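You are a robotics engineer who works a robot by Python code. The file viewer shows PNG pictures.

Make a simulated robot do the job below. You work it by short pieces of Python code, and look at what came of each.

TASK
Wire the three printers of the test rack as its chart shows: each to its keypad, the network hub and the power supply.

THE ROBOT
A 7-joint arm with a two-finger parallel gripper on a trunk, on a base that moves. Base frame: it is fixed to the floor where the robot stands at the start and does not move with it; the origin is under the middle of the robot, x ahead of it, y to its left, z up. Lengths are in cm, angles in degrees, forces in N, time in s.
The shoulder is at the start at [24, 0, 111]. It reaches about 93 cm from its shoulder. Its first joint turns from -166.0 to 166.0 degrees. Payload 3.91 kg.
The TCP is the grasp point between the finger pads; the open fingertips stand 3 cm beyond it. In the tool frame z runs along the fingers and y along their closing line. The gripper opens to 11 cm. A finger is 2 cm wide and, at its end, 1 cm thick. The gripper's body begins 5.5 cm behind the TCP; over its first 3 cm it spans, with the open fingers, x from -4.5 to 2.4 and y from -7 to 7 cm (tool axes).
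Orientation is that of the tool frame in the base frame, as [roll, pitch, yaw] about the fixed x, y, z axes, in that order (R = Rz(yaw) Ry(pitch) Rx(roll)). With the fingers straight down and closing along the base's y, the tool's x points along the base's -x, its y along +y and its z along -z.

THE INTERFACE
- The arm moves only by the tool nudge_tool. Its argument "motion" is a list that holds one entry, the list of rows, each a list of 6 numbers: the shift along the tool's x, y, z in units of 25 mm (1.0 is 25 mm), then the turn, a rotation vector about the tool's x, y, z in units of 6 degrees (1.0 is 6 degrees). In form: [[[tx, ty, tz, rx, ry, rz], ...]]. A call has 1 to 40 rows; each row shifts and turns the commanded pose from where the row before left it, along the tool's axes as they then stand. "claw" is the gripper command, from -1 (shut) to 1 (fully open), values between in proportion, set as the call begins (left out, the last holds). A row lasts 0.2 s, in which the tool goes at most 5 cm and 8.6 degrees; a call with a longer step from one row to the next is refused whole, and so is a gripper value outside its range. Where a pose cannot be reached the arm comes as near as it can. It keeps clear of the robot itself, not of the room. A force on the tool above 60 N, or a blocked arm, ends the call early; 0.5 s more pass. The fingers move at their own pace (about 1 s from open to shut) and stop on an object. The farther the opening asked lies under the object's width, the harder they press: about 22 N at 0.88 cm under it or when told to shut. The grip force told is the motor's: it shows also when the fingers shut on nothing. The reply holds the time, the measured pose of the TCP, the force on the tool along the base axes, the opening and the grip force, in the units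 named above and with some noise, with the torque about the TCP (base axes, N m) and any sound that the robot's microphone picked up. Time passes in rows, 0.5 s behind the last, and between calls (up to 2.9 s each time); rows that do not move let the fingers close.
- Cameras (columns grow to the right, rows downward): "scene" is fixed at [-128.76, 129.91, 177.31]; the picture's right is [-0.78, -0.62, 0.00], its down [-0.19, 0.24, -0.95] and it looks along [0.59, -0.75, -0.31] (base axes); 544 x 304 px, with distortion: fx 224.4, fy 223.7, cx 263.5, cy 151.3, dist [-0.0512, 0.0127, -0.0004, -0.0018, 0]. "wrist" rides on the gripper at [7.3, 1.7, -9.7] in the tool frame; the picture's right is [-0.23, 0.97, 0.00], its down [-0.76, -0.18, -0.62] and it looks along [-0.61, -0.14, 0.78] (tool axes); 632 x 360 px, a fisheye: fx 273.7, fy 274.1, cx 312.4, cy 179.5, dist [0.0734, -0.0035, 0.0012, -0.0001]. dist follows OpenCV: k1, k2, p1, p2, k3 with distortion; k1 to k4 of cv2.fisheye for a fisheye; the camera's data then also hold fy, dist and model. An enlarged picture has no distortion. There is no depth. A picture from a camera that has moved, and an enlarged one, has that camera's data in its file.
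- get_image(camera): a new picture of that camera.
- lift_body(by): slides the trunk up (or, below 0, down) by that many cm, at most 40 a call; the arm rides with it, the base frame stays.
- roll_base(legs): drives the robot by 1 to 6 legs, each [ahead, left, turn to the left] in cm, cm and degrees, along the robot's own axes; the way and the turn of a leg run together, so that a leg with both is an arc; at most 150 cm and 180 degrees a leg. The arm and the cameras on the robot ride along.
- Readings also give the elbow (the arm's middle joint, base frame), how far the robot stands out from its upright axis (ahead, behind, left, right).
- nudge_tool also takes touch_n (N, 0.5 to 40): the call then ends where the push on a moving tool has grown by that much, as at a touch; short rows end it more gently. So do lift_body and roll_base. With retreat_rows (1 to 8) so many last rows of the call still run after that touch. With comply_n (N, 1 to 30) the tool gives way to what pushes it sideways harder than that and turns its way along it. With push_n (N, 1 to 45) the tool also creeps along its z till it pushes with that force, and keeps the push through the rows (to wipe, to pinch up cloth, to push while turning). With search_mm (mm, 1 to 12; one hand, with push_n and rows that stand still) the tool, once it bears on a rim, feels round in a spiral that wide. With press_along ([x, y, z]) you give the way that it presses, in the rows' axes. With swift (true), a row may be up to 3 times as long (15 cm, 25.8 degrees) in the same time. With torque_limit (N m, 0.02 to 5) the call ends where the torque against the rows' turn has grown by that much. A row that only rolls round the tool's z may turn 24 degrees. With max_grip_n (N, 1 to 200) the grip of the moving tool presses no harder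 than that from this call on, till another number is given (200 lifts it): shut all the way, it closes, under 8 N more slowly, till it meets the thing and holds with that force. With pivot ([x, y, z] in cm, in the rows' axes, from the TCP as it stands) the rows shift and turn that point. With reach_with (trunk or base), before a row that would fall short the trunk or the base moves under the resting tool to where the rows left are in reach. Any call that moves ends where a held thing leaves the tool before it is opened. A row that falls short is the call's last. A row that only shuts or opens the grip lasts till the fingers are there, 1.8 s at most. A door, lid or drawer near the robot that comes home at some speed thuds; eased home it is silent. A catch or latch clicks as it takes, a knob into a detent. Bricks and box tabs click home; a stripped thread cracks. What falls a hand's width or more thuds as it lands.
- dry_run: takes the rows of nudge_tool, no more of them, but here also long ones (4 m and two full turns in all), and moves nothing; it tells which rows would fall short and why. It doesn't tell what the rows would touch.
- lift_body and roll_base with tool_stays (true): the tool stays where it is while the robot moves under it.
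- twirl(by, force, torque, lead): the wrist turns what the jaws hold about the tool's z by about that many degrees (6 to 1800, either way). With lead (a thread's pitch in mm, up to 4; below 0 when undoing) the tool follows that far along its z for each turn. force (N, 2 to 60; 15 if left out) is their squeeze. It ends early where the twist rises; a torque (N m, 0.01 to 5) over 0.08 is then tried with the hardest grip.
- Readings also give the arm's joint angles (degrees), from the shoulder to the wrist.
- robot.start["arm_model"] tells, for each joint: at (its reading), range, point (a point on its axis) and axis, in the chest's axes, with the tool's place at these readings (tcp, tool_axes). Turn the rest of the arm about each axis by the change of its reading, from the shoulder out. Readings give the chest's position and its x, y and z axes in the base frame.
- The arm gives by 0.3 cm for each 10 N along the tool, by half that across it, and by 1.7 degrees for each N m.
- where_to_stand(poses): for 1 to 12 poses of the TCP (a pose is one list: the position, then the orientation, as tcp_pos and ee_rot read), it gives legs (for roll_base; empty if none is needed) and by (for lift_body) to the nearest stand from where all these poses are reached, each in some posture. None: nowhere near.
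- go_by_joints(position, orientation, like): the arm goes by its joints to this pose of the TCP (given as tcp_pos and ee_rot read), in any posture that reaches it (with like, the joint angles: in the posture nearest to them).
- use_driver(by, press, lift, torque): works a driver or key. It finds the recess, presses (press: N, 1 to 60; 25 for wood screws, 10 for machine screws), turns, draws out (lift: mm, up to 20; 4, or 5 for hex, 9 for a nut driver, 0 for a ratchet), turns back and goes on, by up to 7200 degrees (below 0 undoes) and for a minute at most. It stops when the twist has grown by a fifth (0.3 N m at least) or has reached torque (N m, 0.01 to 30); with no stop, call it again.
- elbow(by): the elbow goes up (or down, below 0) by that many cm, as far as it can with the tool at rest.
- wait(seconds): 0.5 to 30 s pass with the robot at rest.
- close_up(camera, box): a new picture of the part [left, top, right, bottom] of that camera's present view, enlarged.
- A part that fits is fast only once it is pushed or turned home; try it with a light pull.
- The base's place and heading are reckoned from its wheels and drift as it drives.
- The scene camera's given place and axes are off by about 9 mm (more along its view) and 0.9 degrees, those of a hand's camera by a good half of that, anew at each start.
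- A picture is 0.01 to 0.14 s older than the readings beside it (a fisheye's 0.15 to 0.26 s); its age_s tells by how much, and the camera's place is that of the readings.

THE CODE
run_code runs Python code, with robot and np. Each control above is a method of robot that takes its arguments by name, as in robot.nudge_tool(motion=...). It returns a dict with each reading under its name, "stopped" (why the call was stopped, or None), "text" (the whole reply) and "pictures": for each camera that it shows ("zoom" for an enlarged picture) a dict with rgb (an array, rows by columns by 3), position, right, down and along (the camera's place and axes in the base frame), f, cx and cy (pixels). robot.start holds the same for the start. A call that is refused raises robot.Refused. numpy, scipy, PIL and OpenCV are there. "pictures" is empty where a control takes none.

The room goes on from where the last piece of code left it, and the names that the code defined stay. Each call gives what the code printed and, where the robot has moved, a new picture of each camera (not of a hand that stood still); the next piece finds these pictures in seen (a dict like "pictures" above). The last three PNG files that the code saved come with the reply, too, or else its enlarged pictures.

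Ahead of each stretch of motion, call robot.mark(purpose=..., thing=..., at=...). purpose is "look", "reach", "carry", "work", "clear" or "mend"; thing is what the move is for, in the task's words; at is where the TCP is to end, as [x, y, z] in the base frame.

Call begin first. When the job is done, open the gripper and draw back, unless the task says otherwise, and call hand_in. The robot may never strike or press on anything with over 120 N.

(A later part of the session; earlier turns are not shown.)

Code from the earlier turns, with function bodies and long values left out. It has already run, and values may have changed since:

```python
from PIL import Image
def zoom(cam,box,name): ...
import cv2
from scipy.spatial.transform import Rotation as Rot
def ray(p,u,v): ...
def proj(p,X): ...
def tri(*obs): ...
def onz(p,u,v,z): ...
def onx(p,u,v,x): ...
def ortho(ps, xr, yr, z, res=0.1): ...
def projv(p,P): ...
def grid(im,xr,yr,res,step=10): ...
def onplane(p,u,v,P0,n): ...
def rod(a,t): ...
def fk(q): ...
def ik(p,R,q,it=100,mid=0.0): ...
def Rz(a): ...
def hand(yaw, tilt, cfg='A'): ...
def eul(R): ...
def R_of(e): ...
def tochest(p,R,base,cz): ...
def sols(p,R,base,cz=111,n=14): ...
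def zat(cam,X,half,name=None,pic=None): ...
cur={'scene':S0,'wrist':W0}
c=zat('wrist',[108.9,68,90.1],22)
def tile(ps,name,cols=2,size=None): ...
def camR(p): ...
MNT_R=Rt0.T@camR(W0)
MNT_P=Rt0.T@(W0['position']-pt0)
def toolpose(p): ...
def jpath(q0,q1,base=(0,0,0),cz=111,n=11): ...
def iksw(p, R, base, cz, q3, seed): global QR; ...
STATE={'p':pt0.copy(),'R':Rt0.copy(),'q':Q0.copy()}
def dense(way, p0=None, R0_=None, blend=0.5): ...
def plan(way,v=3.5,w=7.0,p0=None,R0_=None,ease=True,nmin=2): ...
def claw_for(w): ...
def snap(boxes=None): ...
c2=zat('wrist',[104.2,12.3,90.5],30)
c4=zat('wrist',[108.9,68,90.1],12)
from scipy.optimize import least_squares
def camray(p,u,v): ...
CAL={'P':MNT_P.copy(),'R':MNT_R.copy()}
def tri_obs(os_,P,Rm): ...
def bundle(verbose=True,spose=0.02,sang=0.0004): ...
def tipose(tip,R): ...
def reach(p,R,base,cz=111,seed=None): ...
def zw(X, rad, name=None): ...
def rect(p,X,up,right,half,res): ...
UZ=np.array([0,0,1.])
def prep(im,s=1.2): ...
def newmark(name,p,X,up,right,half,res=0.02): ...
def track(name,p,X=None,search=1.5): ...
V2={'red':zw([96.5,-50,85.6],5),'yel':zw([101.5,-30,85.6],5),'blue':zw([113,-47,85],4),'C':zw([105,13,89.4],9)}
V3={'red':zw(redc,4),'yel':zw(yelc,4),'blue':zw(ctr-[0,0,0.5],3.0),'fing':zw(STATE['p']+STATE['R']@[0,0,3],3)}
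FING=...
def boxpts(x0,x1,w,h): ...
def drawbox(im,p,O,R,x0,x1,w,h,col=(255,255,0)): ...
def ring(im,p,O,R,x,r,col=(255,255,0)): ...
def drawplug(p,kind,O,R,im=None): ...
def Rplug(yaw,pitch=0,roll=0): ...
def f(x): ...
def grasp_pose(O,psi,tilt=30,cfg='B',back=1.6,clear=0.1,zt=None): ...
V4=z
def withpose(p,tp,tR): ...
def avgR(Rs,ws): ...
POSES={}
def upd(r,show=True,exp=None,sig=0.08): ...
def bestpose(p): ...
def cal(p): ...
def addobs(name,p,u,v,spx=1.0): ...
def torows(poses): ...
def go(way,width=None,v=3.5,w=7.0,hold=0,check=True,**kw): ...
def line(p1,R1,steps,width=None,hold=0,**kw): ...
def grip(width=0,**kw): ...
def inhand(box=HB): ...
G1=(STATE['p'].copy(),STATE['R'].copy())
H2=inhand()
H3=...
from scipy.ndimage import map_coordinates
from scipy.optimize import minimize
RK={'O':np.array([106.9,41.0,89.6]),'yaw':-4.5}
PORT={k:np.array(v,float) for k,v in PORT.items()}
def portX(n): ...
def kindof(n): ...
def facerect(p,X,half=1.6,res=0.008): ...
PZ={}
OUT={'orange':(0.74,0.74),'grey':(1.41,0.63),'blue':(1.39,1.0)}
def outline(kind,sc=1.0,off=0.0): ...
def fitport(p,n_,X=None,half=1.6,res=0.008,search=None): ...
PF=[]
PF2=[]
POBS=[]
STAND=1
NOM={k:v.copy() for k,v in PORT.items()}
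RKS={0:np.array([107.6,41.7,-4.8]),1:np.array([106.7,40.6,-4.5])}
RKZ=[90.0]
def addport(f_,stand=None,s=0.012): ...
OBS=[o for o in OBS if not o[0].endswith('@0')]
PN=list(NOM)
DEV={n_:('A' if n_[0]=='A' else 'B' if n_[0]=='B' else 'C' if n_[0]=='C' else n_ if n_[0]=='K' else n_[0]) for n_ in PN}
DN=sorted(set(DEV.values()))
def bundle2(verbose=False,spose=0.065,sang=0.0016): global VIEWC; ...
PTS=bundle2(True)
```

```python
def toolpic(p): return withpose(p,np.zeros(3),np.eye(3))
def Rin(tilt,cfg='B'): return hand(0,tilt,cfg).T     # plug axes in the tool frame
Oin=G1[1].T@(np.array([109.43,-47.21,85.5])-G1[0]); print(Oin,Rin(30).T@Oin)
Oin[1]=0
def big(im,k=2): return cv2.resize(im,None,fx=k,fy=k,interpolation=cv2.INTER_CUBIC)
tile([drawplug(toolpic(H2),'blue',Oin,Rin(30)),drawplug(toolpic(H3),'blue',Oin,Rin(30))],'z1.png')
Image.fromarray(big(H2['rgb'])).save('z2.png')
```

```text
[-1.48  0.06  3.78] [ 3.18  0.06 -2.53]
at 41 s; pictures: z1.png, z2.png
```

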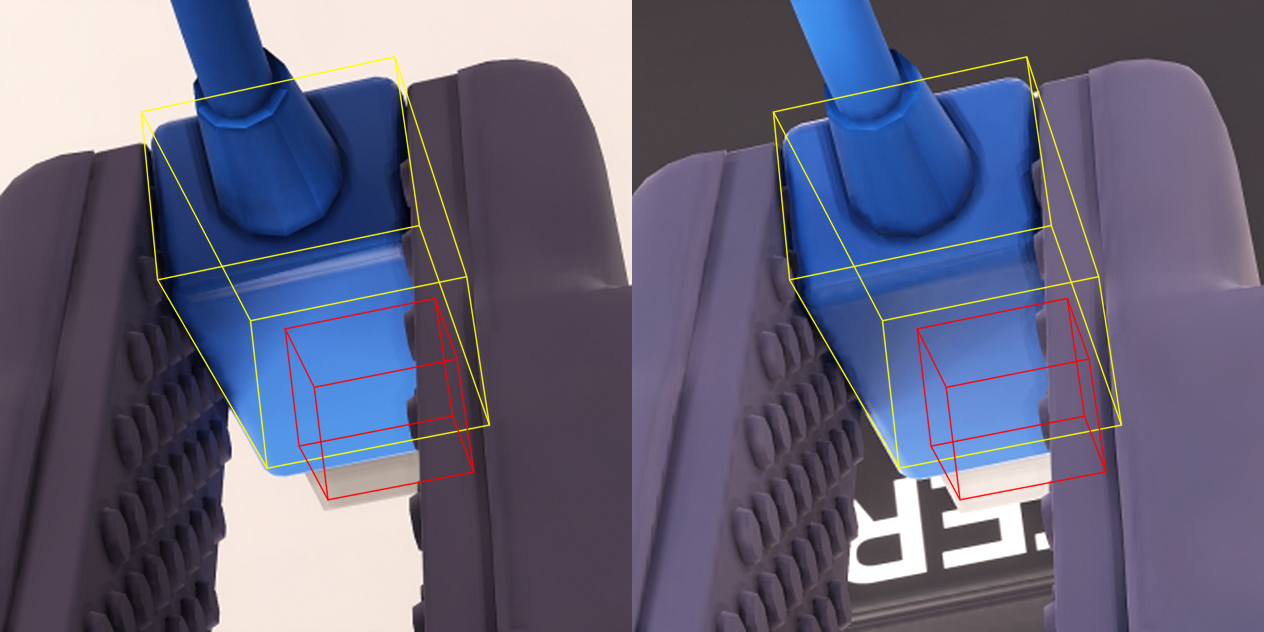

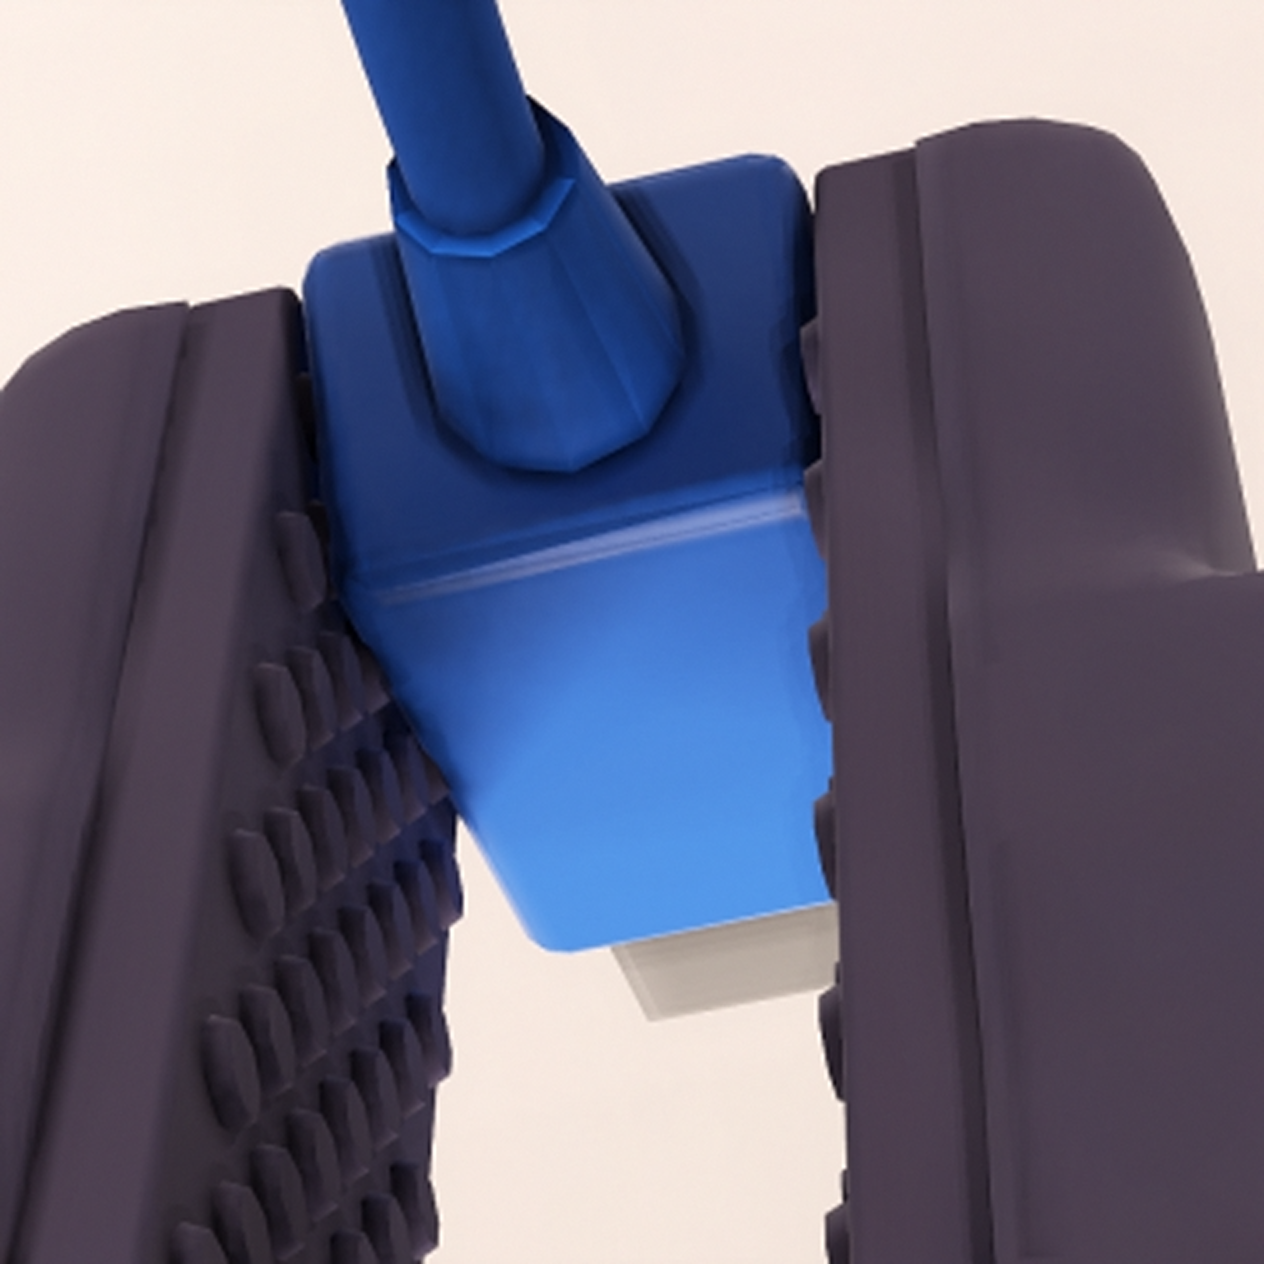

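```python
from scipy.spatial import ConvexHull
DIM={'blue':dict(L=2.85,W=1.6,H=1.25,r=0.13,tl=1.05,tw=1.18,th=0.84,ch=0.2),
     'grey':dict(L=2.8,W=1.7,H=0.9,r=0.13,tl=0.9,tw=1.2,th=0.45,ch=0.15),
     'orange':dict(L=2.8,W=1.15,H=1.15,r=0.05,tl=0.85,tw=0.55,th=0.55,ch=0.15)}
_s=np.array([[np.cos(a)*np.cos(b),np.sin(a)*np.cos(b),np.sin(b)] for a in np.linspace(0,np.pi/2,4) for b in np.linspace(0,np.pi/2,4)])
def parts(kind,D=None):
    D=DIM[kind] if D is None else D; L,W,H,r,tl,tw,th,ch=[D[k] for k in ('L','W','H','r','tl','tw','th','ch')]
    t=np.linspace(0,2*np.pi,32,endpoint=False); circ=lambda x,q: np.c_[np.full(32,x),q*np.cos(t),q*np.sin(t)]
    if kind=='orange':
        body=np.vstack([circ(0,W/2-r),circ(-r,W/2),circ(-L+r,W/2),circ(-L,W/2-r)]); tip=np.vstack([circ(0,tw/2),circ(tl,tw/2),circ(tl+ch,tw/2-ch*0.7)])
    else:
        body=np.vstack([(np.array([L/2-r,W/2-r,H/2-r])+r*_s)*[a,b,c_]+[-L/2,0,0] for a in (-1,1) for b in (-1,1) for c_ in (-1,1)])
        tip=np.vstack([boxpts(0,tl,tw,th),boxpts(tl+ch,tl+ch,tw-1.4*ch,th-1.4*ch)[:4]])
    rel=np.vstack([circ(-L,0.5),circ(-L-1.3,0.4),circ(-L-4,0.5)])
    return body,tip,rel
def fingerhulls(p,width):
    tp,tR=bestpose(p) if not p.get('cal') else (p['position']-camR(p)@CAL['R'].T@CAL['P'],camR(p)@CAL['R'].T); out=[]
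    for sy in (-1,1):
        P=np.array([[x*(1.02 if z>2 else 1.25),sy*(width/2+y),z] for x in (-1,1) for y in (-0.02,1.0) for z in (3.02,-5)])
        uv,_=projv(cal(p),tp+P@tR.T); out.append(cv2.convexHull(uv.astype(np.float32)))
    return out
def samples(q,kind,O,R,D,occ,step=7):
    ps=parts(kind,D); uvs=[projv(q,O+P@R.T)[0] for P in ps]; hulls=[cv2.convexHull(u.astype(np.float32)) for u in uvs]
    camx=(R.T@(q['position']-O))[0]; out=[]; h,w=q['rgb'].shape[:2]
    for k in (0,1):
        idx=ConvexHull(uvs[k]).vertices; acc=0
        for i,j in zip(idx,np.roll(idx,-1)):
            e=uvs[k][j]-uvs[k][i]; l=np.linalg.norm(e)
            if l<1e-6: continue
            nrm=np.array([e[1],-e[0]])/l
            while acc<l:
                t=acc/l; acc+=step; u=uvs[k][i]+t*e; pt=(float(u[0]),float(u[1]))
                if not(8<u[0]<w-8 and 8<u[1]<h-8): continue
                if any(cv2.pointPolygonTest(o,pt,True)>-4 for o in occ): continue
                if k==1 and camx<0 and cv2.pointPolygonTest(hulls[0],pt,True)>-3: continue
                if k==1 and camx>=0 and ps[1][i][0]<0.01 and ps[1][j][0]<0.01: continue
                if k==0 and camx>=0 and cv2.pointPolygonTest(hulls[1],pt,True)>-3: continue
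                if k==0 and cv2.pointPolygonTest(hulls[2],pt,True)>-3 and (camx<-D['L']) and ps[0][i][0]<-D['L']/2: continue
                out.append((k,i,j,t,u,nrm))
            acc-=l
    return out,hulls
def edges(img,S,rng_):
    ts=np.arange(-rng_,rng_+0.01,0.5); res=[]
    for k,i,j,t,u,nrm in S:
        tg=np.array([-nrm[1],nrm[0]]); pr=0
        for o in (-2,0,2):
            xy=u+o*tg+ts[:,None]*nrm; pr=pr+np.stack([map_coordinates(img[...,c_],[xy[:,1],xy[:,0]],order=1,mode='nearest') for c_ in range(3)],1)/3
        g=np.linalg.norm(np.gradient(pr,axis=0),axis=1)*2; gw=g*np.exp(-0.5*(ts/(1.2*rng_))**2); m=gw[1:-1].argmax()+1
        res.append((u+ts[m]*nrm,g[m]))
    return res
def fitplug(pics,kind,O,R,sp=(0.5,0.5,0.1),sr=(2,2,10),dims=(),width=None,rngs=(16,10,6,4,3),sview=0.0,gmin=2.0):
    # pics: calibrated pictures; priors sp (cm) and sr (deg) in the plug's own axes
    O0=np.array(O,float);R0p=R.copy();D0=dict(DIM[kind]); n=len(pics)
    imgs=[cv2.GaussianBlur(cv2.cvtColor(q['rgb'],cv2.COLOR_RGB2LAB).astype(np.float32)*[0.6,1.5,1.5],(0,0),1.0) for q in pics]
    occs=[fingerhulls(q,w_) if w_ else [] for q,w_ in zip(pics,width if isinstance(width,(list,tuple)) else [width]*n)]
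    def un(x):
        D=dict(D0); D.update({k:D0[k]+v for k,v in zip(dims,x[6:])})
        if kind=='orange': D['H']=D['W']; D['th']=D['tw']
        return O0+R0p@x[:3],R0p@Rot.from_rotvec(np.radians(x[3:6])).as_matrix(),D,x[6+len(dims):].reshape(-1,3)*(1 if sview else 0)
    x=np.zeros(6+len(dims)+3*n)
    for rg in rngs:
        O,R,D,V=un(x); M=[]
        for q,img,occ,v in zip(pics,imgs,occs,V):
            S,_=samples(q,kind,O+v,R,D,occ); E=edges(img,S,rg); keep=[(s_,e_) for s_,e_ in zip(S,E) if e_[1]>gmin]
            M.append([np.array([s_[k] for s_,e_ in keep]) for k in (0,1,2,3,5)]+[np.array([e_[0] for s_,e_ in keep])])
        def f(x):
            O,R,D,V=un(x); ps=parts(kind,D); allp=np.vstack(ps[:2]); off=np.array([0,len(ps[0])]); r=[x[:3]/sp,x[3:6]/sr,x[6:6+len(dims)]/0.15,x[6+len(dims):]/(sview or 1)]
            for q,(k,i,j,t,nrm,e),v in zip(pics,M,V):
                if len(k)==0: continue
                P=allp[off[k]+i]*(1-t[:,None])+allp[off[k]+j]*t[:,None]; d_=((projv(q,O+v+P@R.T)[0]-e)*nrm).sum(1)
                c_=max(1.0,rg/5); r.append(np.sign(d_)*np.sqrt(c_*c_*np.log1p((d_/c_)**2))/1.5)
            return np.concatenate(r)
        s=least_squares(f,x,max_nfev=25); x=s.x
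    O,R,D,V=un(x); vis=[]
    for q,occ,v,m in zip(pics,occs,V,M):
        im=q['rgb'].copy(); _,hulls=samples(q,kind,O+v,R,D,occ)
        for h_,col in zip(hulls[:2],[(255,255,0),(255,0,0)]): cv2.polylines(im,[np.round(h_*16).astype(np.int32)],True,col,1,cv2.LINE_AA,4)
        for e in m[5]: cv2.circle(im,(int(round(e[0])),int(round(e[1]))),1,(0,255,0),-1)
        vis.append(im)
    sd=np.sqrt(np.diag(np.linalg.pinv(s.jac.T@s.jac)))
    return dict(O=O,R=R,D=D,V=V,x=x,sd=sd,vis=vis)
F=fitplug([cal(V2['blue']),cal(V3['blue']),withpose(V4,*G1)],'blue',[109.43,-47.21,85.5],Rplug(-109.7),sr=(1,1,5),dims=('L','W','H','r','tl','tw','th','ch'),width=[4.46,3.56,3.56],sview=0.07)
print(F['O'],F['x'][3:6],{k:round(v,3) for k,v in F['D'].items()},F['V'],F['sd']); tile(F['vis'],'z1.png',3)
```

```text
[109.32 -47.16  85.52] [0.27 0.22 0.05] {'L': np.float64(2.78), 'W': np.float64(1.593), 'H': np.float64(1.294), 'r': np.float64(0.136), 'tl': np.float64(1.067), 'tw': np.float64(1.086), 'th': np.float64(0.838), 'ch': np.float64(0.101)} [[-0.02  0.06  0.04]
 [ 0.11  0.   -0.05]
 [-0.08 -0.06  0.02]] [0.06 0.04 0.04 0.23 0.22 0.1  0.02 0.01 0.02 0.02 0.03 0.01 0.03 0.08 0.06 0.05 0.05 0.05 0.05 0.04 0.05 0.05 0.04]
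at 41 s; pictures: z1.png
```

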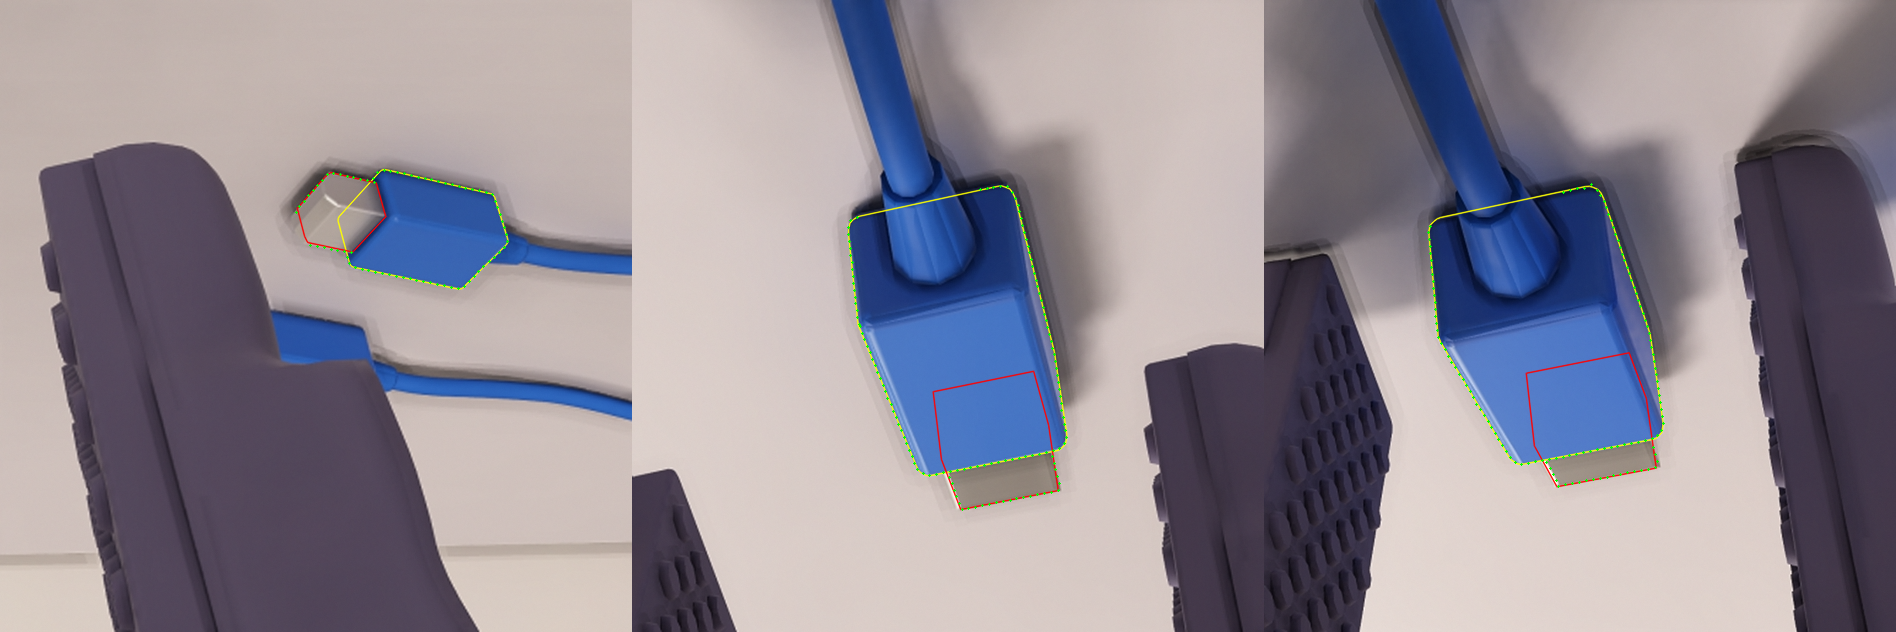

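```python
DIM['blue']=dict(L=2.8,W=1.6,H=1.3,r=0.136,tl=1.1,tw=1.14,th=0.82,ch=0.17); ZT=84.87
def fitin(pic,kind,Oin,Ri,sp=(0.15,0.1,0.1),sr=(1,1.5,1),**kw):
    F=fitplug([toolpic(pic)],kind,Oin,Ri,sp=sp,sr=sr,width=STATE['r']['grip_width'],**kw)
    print('in hand',F['O'],'plug axes',Ri.T@F['O'],'shift',F['x'][:3],'roll,pitch(+down),yaw',F['x'][3:6],'sd',F['sd'][:6]); return F
Fa=fitin(H2,'blue',Oin,Rin(30)); Fb=fitin(H3,'blue',Oin,Rin(30)); tile(Fa['vis']+Fb['vis'],'z1.png')
```

```text
in hand [-1.61 -0.04  3.82] plug axes [ 3.3  -0.04 -2.51] shift [ 0.13 -0.04  0.03] roll,pitch(+down),yaw [-0.22 -0.26 -1.16] sd [0.06 0.01 0.03 0.45 0.24 0.33]
in hand [-1.63 -0.03  3.83] plug axes [ 3.33 -0.03 -2.5 ] shift [ 0.16 -0.03  0.03] roll,pitch(+down),yaw [-0.28 -0.67 -0.43] sd [0.05 0.01 0.03 0.57 0.25 0.29]
at 41 s; pictures: z1.png
```

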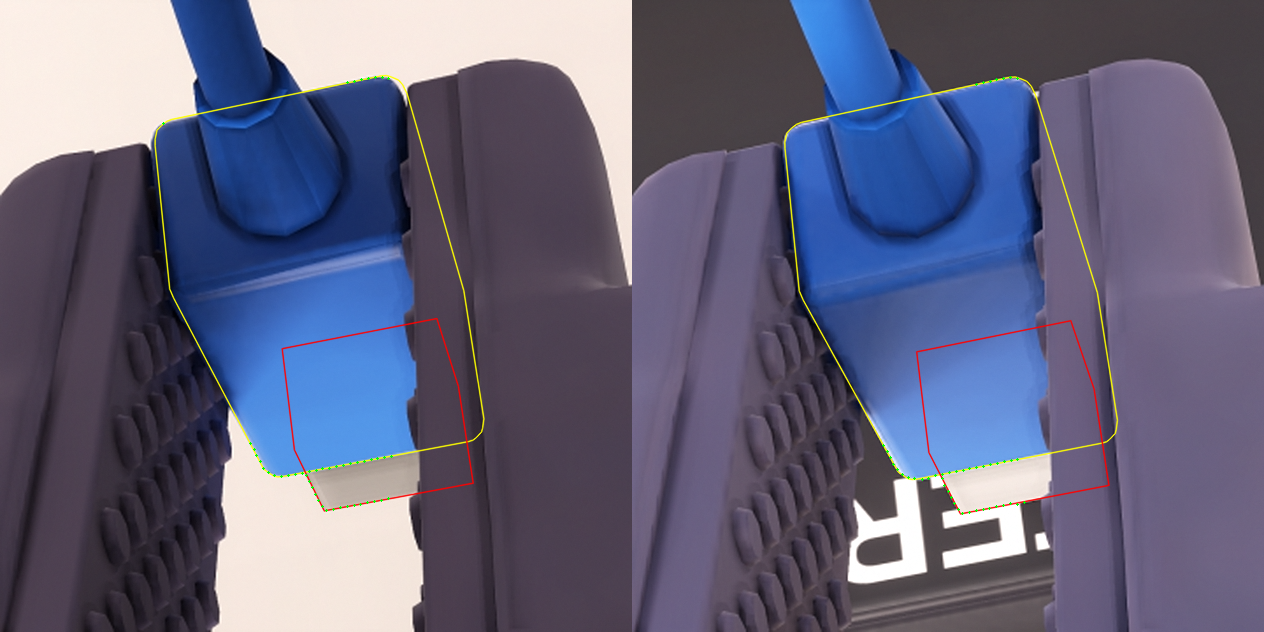

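```python
HELD=dict(kind='blue',O=Fb['O'].copy(),R=Rin(30)@Rot.from_rotvec(np.radians([0,-0.4,0])).as_matrix())
def at_port(n_,gap,dl=0,dz=0,roll=0):
    D=DIM[HELD['kind']]; Rr=Rz(RK['yaw']); Rp=Rr@Rplug(0,0,roll)
    Op=portX(n_)+Rr@[-(gap+D['tl']+D['ch']),dl,dz]; Rt=Rp@HELD['R'].T
    return Op-Rt@HELD['O'],Rt
def localize(fs,sp=0.08,sa=0.0016,apply=True):
    tp,tR=STATE['p'],STATE['R']
    def f(x):
        R=Rot.from_rotvec(x[3:]).as_matrix()@tR; o=tp+x[:3]+R@CAL['P']; r=[x[:3]/sp,x[3:]/sa]
        for f_ in fs:
            d=R@CAL['R']@camray(f_['pic'],*f_['uv']); v=portX(f_['n'])-o; dist=np.linalg.norm(v); r.append((v-dist*d)/max(0.015,0.0005*dist))
        return np.concatenate(r)
    s=least_squares(f,np.zeros(6),loss='soft_l1',f_scale=2,x_scale=[.1,.1,.1,.002,.002,.002]); x=s.x
    print('localize: dp',x[:3],'dr',np.degrees(x[3:]),'res',np.abs(s.fun[6:]).reshape(-1,3).max(1).round(1))
    if apply:
        STATE['p']=tp+x[:3]; STATE['R']=Rot.from_rotvec(x[3:]).as_matrix()@tR; STATE['var']=0.001
        POSES[tuple(np.round(cur['wrist']['position'],2))]=(STATE['p'],STATE['R'])
    return x
def seeports(ns,rad=1.8,half=1.3,search=None,minfrac=0.7,add=True):
    fs=[]
    for n_ in ns:
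        f_=fitport(zw(portX(n_),rad),n_,half=half,search=search); print(' ',n_,np.round(f_['ab'],3),'scale %.3f frac %.2f'%(f_['sc'],f_['frac'])); fs.append(f_)
    good=[f_ for f_ in fs if f_['frac']>=minfrac and abs(f_['sc']-0.99)<0.08]
    if add:
        for f_ in good: addport(f_)
    return good,[f_['vis'] for f_ in fs]
def offset(n_):
    D=DIM[HELD['kind']]; Rr=Rz(RK['yaw']); Rp=STATE['R']@HELD['R']; nose=STATE['p']+STATE['R']@HELD['O']+Rp[:,0]*(D['tl']+D['ch'])
    o=Rr.T@(nose-portX(n_)); a=np.degrees(Rot.from_matrix(Rr.T@Rp).as_rotvec()); print('nose - port (in,left,up)',o,'angles',a); return o
localize(PF)
p1,R1=at_port('Cn',0.6); p0,_=at_port('Cn',3.5,0,0.5)
r=go([(p0,R1,0.4),(p1,R1)],v=2.0,hold=2)
good,vis=seeports(['C24','Ck','B24','Bn']); localize(good); offset('Cn')
H4=inhand(); zp=zw(portX('Cn'),1.6); tile([H4,zp],'z1.png'); tile(vis,'z2.png',4)
```

```text
localize: dp [-0.04 -0.07  0.05] dr [ 0.02 -0.   -0.03] res [0.1 0.2 0.1 0.1 0.1 0.1 0.1]
t 43.8 stop None | p [99.45 12.99 92.56] rot [179.8   29.57 175.41] | F [0.3, 0.1, 0.5] T [0.04, 0.03, -0.01] | grip 1.5 21.9 
   q [-18.7, 91.0, -90.8, 55.5, 62.3, -84.2, 80.2] elbow [75.91, -19.99, 110.4] base [19.36, -34.88, -0.3] cz 109.8 ['mean force: [0.0, 0.13, 0.03]'] 
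   dev [ 0.12 -0.05 -0.06] [ 0.17  0.01 -0.12]
  C24 [-0.   -0.01] scale 0.960 frac 1.00
  Ck [ 0.09 -0.02] scale 0.982 frac 1.00
  B24 [ 0.21 -0.04] scale 0.961 frac 1.00
  Bn [ 0.24 -0.05] scale 0.975 frac 0.95
localize: dp [-0.11  0.07  0.07] dr [ 0.06 -0.01 -0.  ] res [0.2 0.3 0.2 0.2]
nose - port (in,left,up) [-0.62  0.02  0.02] angles [ 0.23  0.03 -0.12]
at 44 s; pictures: scene, wrist, z1.png, z2.png
```

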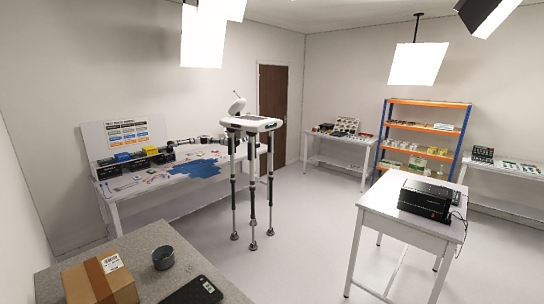

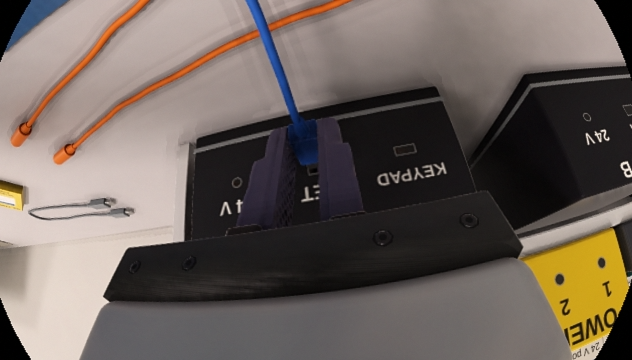

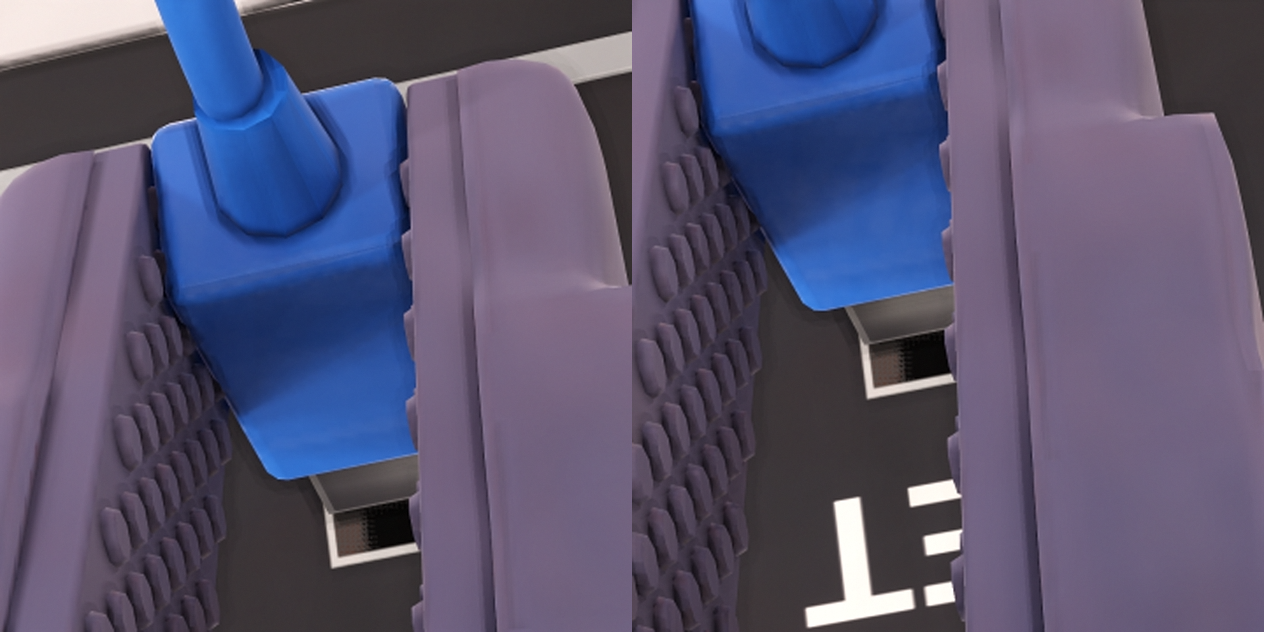

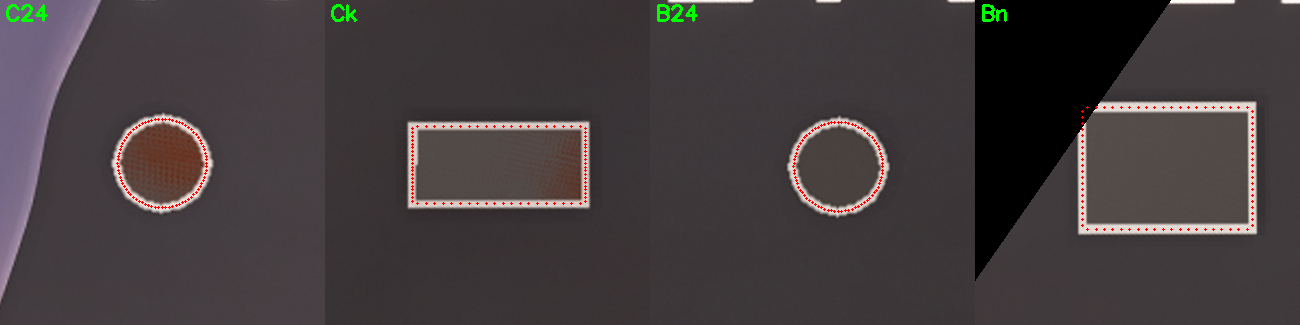

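```python
robot.mark(purpose='work',thing='blue plug into the NET port of printer C',at=[101.2,12.9,92.6])
D=DIM['blue']; p2,R2=at_port('Cn',-(D['tl']+D['ch'])-0.1)
r=line(p2,R2,[2,2,1.5,1.5,1.5,1.5,1.5,1.5,1.5,1.5,1.2,1,1,0.8],hold=2,touch_n=14); offset('Cn')
H5=inhand(); tile([H4,H5],'z1.png')
```

```text
t 47.1 stop None | p [100.95  12.92  92.42] rot [-179.6    28.95  175.58] | F [-11.3, -2.7, -1.0] T [-0.07, 0.31, -0.12] | grip 1.5 21.6 
   q [-20.8, 90.6, -90.3, 49.4, 62.5, -83.3, 76.3] elbow [75.58, -18.84, 110.05] base [19.36, -34.88, -0.3] cz 109.69 ['mean force: [-11.63, -3.03, -0.76]'] 
   dev [-0.37  0.04 -0.19] [-0.3   0.67 -0.24]
nose - port (in,left,up) [ 0.97 -0.03 -0.24] angles [-0.35  0.65 -0.24]
at 47 s; pictures: scene, wrist, z1.png
```

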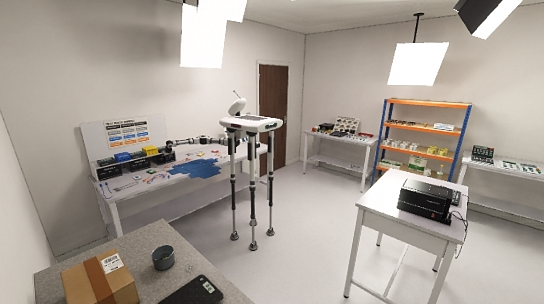

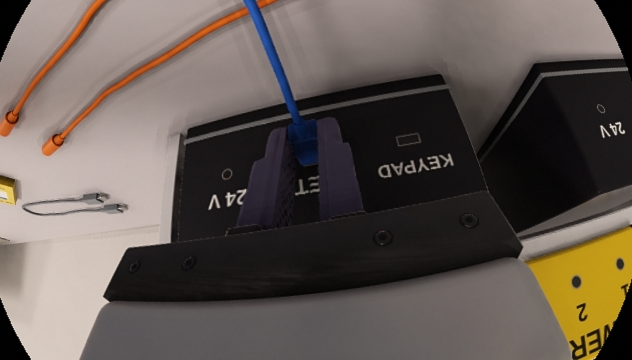

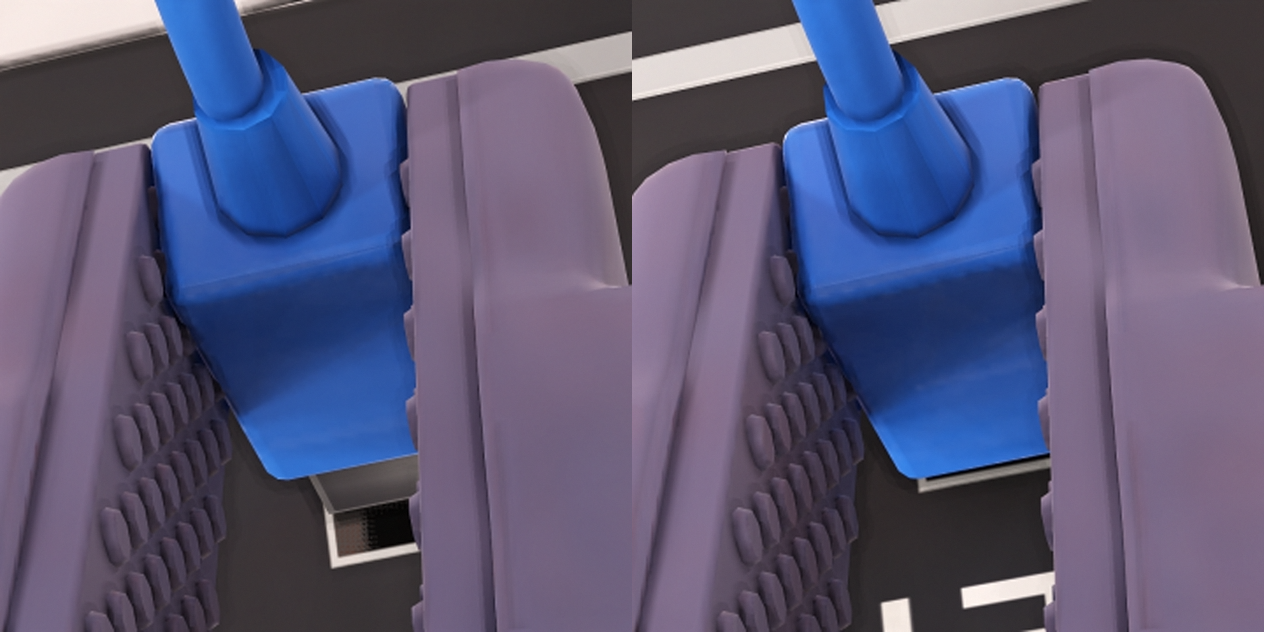

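```python
good,vis=seeports(['C24','Ck','B24'],add=False); localize(good,sp=0.2,sa=0.003); offset('Cn')
nrm=Rz(RK['yaw'])@[1,0,0]
def push(d,n=6,hold=2,**kw):
    v=STATE['R'].T@(np.array(d,float))/2.5/n
    r=robot.nudge_tool(motion=[[[*map(float,v),0.,0.,0.]]*n+[[0.]*6]*hold],**kw); return upd(r)
r=push(nrm*0.3,5,touch_n=14); offset('Cn')
H6=inhand(); tile([H5,H6],'z1.png')
```

```text
C24 [ 0.02 -0.19] scale 0.964 frac 1.00
  Ck [ 0.04 -0.18] scale 0.993 frac 1.00
  B24 [ 0.01 -0.19] scale 0.970 frac 1.00
localize: dp [-0.01  0.04  0.19] dr [-0.04 -0.   -0.07] res [0.2 0.3 0.1]
nose - port (in,left,up) [ 0.96  0.   -0.05] angles [-0.39  0.64 -0.32]
t 48.7 stop None | p [101.35  12.93  92.48] rot [-179.59   29.14  175.59] | F [-8.6, -1.6, -0.7] T [-0.03, 0.2, -0.07] | grip 1.5 22.0 
   q [-21.0, 90.6, -90.2, 48.5, 62.4, -82.9, 75.7] elbow [75.52, -19.03, 110.27] base [19.36, -34.88, -0.3] cz 109.69 ['mean force: [-8.83, -1.94, -0.89]', 'heard: snap'] 
   dev None None
nose - port (in,left,up) [ 1.38  0.02 -0.16] angles [-0.36  0.46 -0.24]
at 49 s; pictures: scene, wrist, z1.png
```

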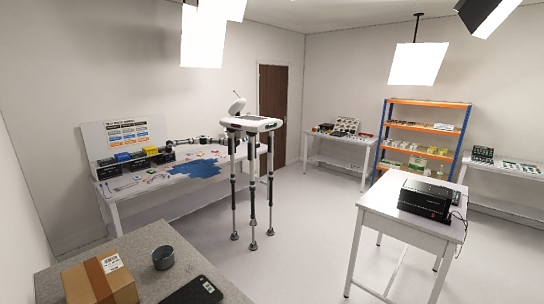

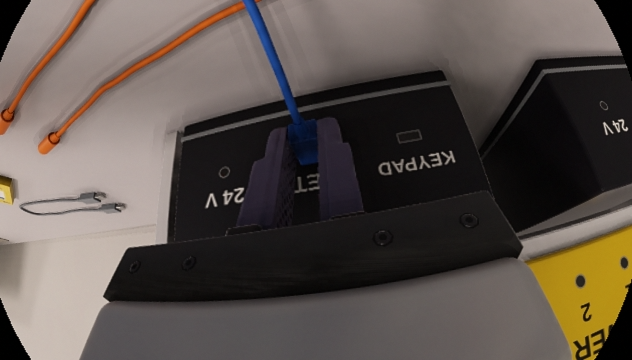

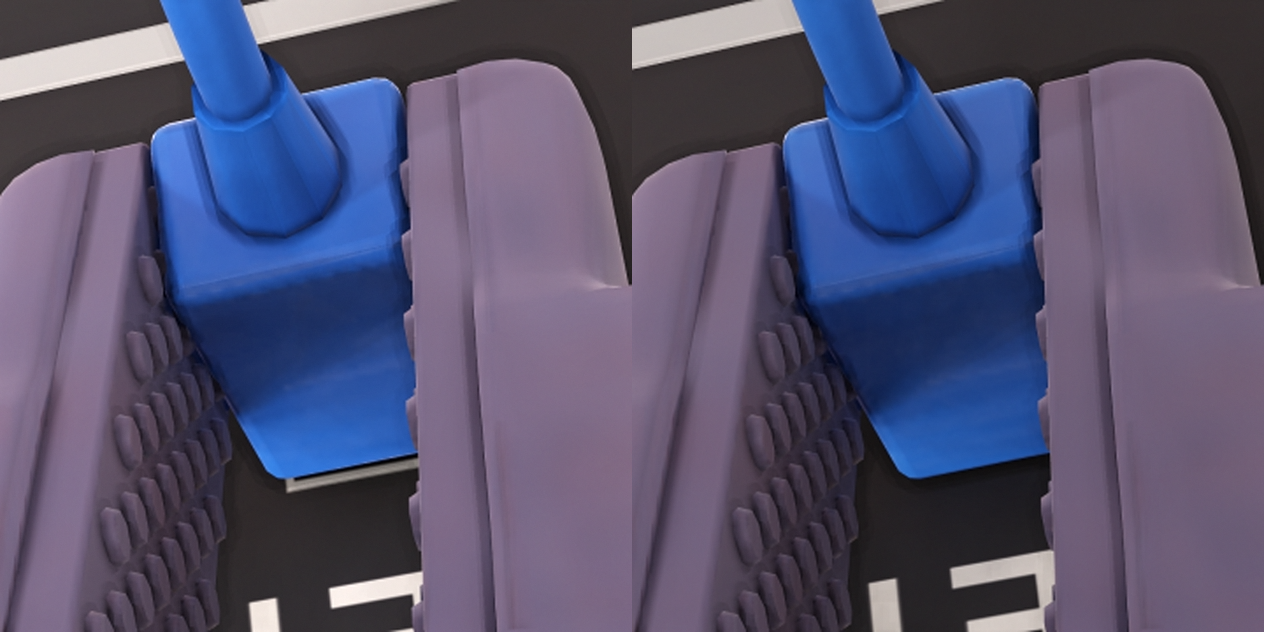

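```python
good,vis=seeports(['C24','Ck'],add=False); localize(good,sp=0.2,sa=0.003); offset('Cn')
r=push(-nrm*0.32,3,hold=3); offset('Cn')
H7=inhand(); tile([H6,H7],'z1.png')
```

```text
C24 [-0.04 -0.1 ] scale 0.962 frac 1.00
  Ck [-0.01 -0.1 ] scale 0.988 frac 1.00
localize: dp [-0.04 -0.02  0.12] dr [ 0.02 -0.01 -0.02] res [0.1 0.1]
nose - port (in,left,up) [ 1.34 -0.   -0.04] angles [-0.33  0.46 -0.26]
t 50.0 stop None | p [101.37  13.    92.42] rot [-179.62   29.45  175.5 ] | F [-3.5, -1.1, -0.8] T [-0.04, 0.1, -0.05] | grip 1.5 21.8 
   q [-20.8, 90.6, -90.2, 49.1, 62.1, -82.9, 76.1] elbow [75.68, -18.77, 110.34] base [19.36, -34.88, -0.3] cz 109.69 ['mean force: [-3.52, -0.93, -0.56]'] 
   dev None None
nose - port (in,left,up) [ 1.41  0.09 -0.19] angles [-0.33  0.15 -0.32]
at 50 s; pictures: scene, wrist, z1.png
```

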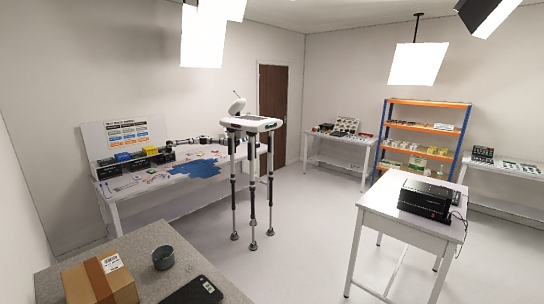

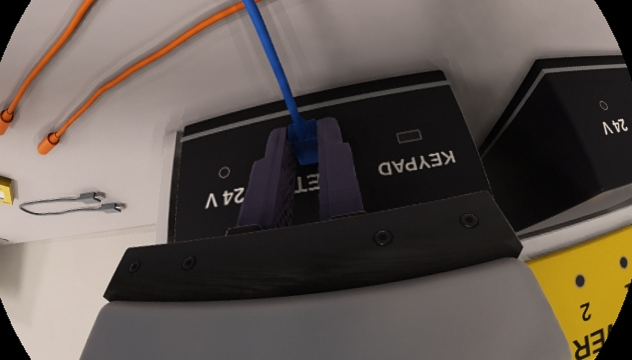

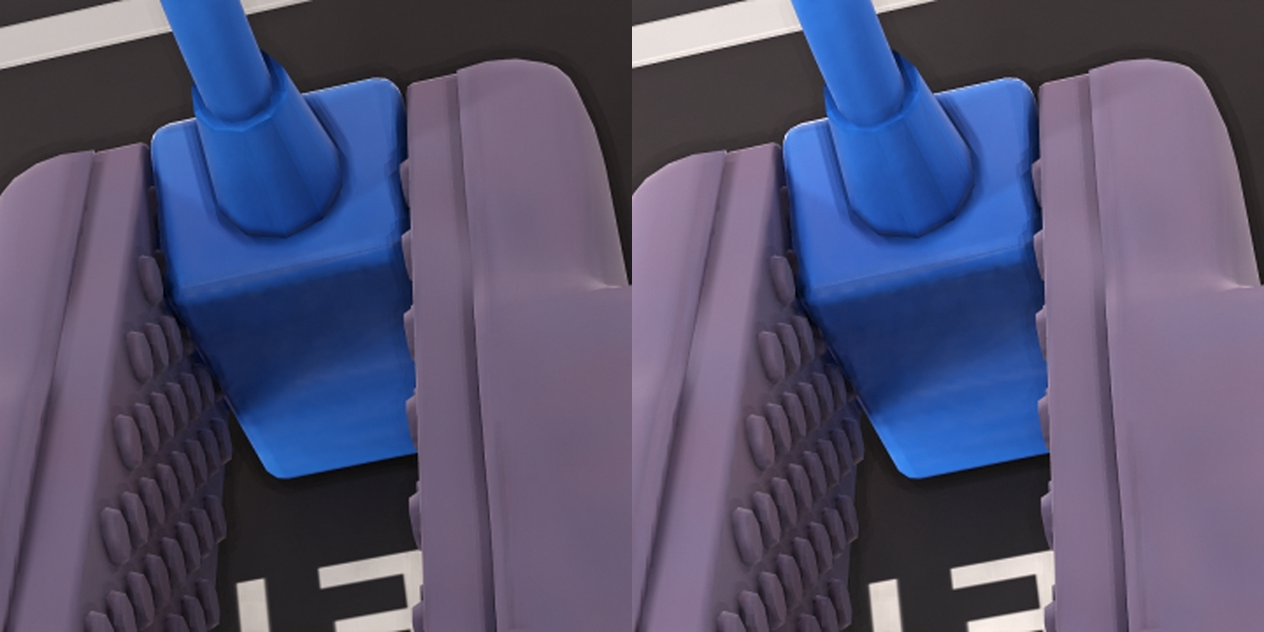

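```python
r=push(-nrm*0.38,3,hold=3); offset('Cn')
H8=inhand(); tile([H7,H8],'z1.png')
```

```text
t 51.3 stop None | p [101.27  12.92  92.37] rot [-179.88   30.1   175.53] | F [6.7, 1.4, -0.2] T [0.03, -0.09, 0.06] | grip 1.5 21.3 
   q [-20.3, 90.5, -90.4, 50.3, 61.4, -82.8, 76.9] elbow [75.64, -19.27, 109.88] base [19.36, -34.88, -0.3] cz 109.84 ['mean force: [5.91, 1.09, -0.66]'] 
   dev None None
nose - port (in,left,up) [ 1.35  0.02 -0.2 ] angles [-0.11 -0.5  -0.16]
at 51 s; pictures: scene, wrist, z1.png
```

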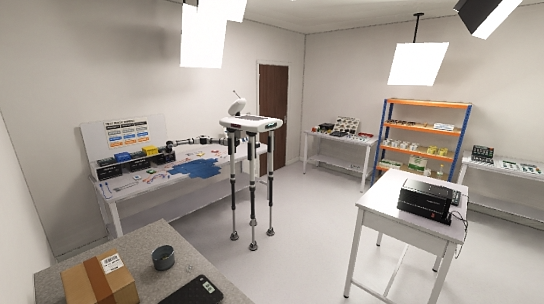

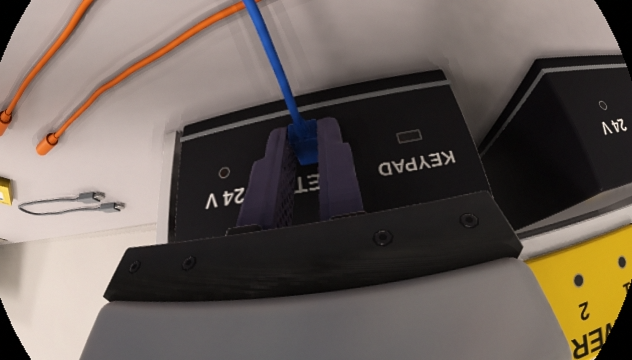

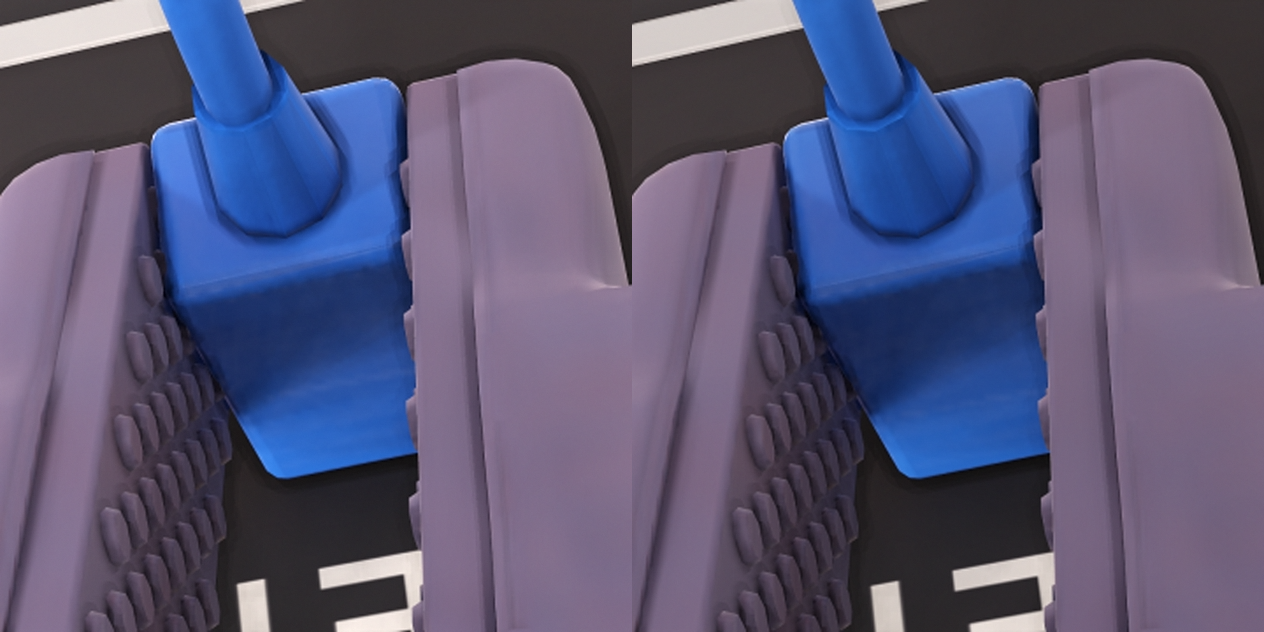

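```python
good,vis=seeports(['C24','Ck','B24'],add=True); PTS=bundle2(); localize(good,sp=0.2,sa=0.003); offset('Cn')
V7=zw([96.5,-10,85.4],5)
xr=(88,106);yr=(-18,0)
Image.fromarray(grid(ortho([cal(V7)],xr,yr,85.45,0.03),xr,yr,0.03,2)).save('o1.png')
```

```text
C24 [-0.02 -0.17] scale 0.966 frac 1.00
  Ck [-0.02 -0.17] scale 0.991 frac 1.00
  B24 [-0.02 -0.16] scale 0.968 frac 1.00
dP [0.13, 0.297, -0.606] sd [0.049, 0.03, 0.075] dR [0.16 0.09 0.16] sd [0.13 0.09 0.06] finger [0.99 0.07 3.  ] rms 0.49 fing 0.6
rack {'O': array([106.69,  40.53,  89.99]), 'yaw': np.float64(-4.3689917477888764)} sd [0.1  0.06 0.12] [0.07]
port res []
localize: dp [ 0.03 -0.03  0.08] dr [-0.01 -0.    0.  ] res [0.  0.1 0. ]
nose - port (in,left,up) [ 1.33  0.   -0.02] angles [-0.12 -0.5  -0.16]
at 51 s; pictures: o1.png
```

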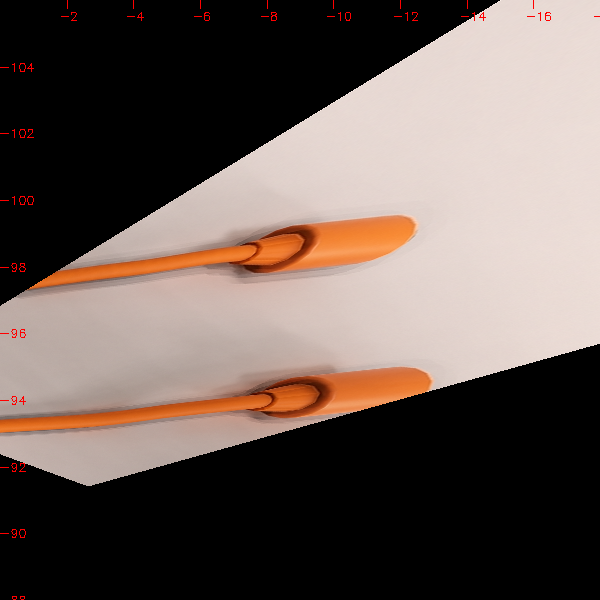

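```python
ZT=84.8
robot.mark(purpose='clear',thing='blue plug in printer C',at=[97,13,99])
r=grip(3.2)
robot.mark(purpose='reach',thing='orange power cable for printer C',at=[94,-8.6,88])
gp,gR=grasp_pose([94.35,-11.7,85.4],-85); pre=gp-4.5*gR[:,2]
p,R=STATE['p'],STATE['R']
r=go([(p-9*R[:,2],R,0.45),([91,2,100],hand(-50,30,'B')),(pre,gR)],v=3.0,hold=1)
V8=zw([94.3,-10.5,85.4],3.0,'z1.png'); zoom('scene',[150,140,195,170],'z2.png')
```

```text
t 52.5 stop None | p [101.3   12.9   92.42] rot [-179.82   30.11  175.54] | F [0.3, 0.1, 0.6] T [0.01, 0.05, -0.02] | grip 3.2 0.0 
   q [-20.4, 90.5, -90.3, 50.1, 61.4, -82.7, 76.8] elbow [75.64, -19.27, 109.88] base [19.36, -34.88, -0.3] cz 109.84 ['mean force: [0.13, -0.08, -0.34]'] 
   dev [-0.02  0.04 -0.08] [-0.04 -0.01 -0.02]
t 56.4 stop None | p [93.76 -6.38 91.99] rot [-178.91   30.13   95.64] | F [0.0, -0.6, 0.3] T [0.01, -0.03, 0.0] | grip 3.2 0.1 
   q [-5.8, 103.3, -111.6, 69.5, 98.8, -102.9, 154.9] elbow [77.87, -28.0, 117.74] base [19.36, -34.88, -0.3] cz 110.75 [] 
   dev [-0.17 -0.02  0.12] [-0.22  0.92  0.1 ]
at 56 s; pictures: scene, wrist, z1.png, z2.png
```

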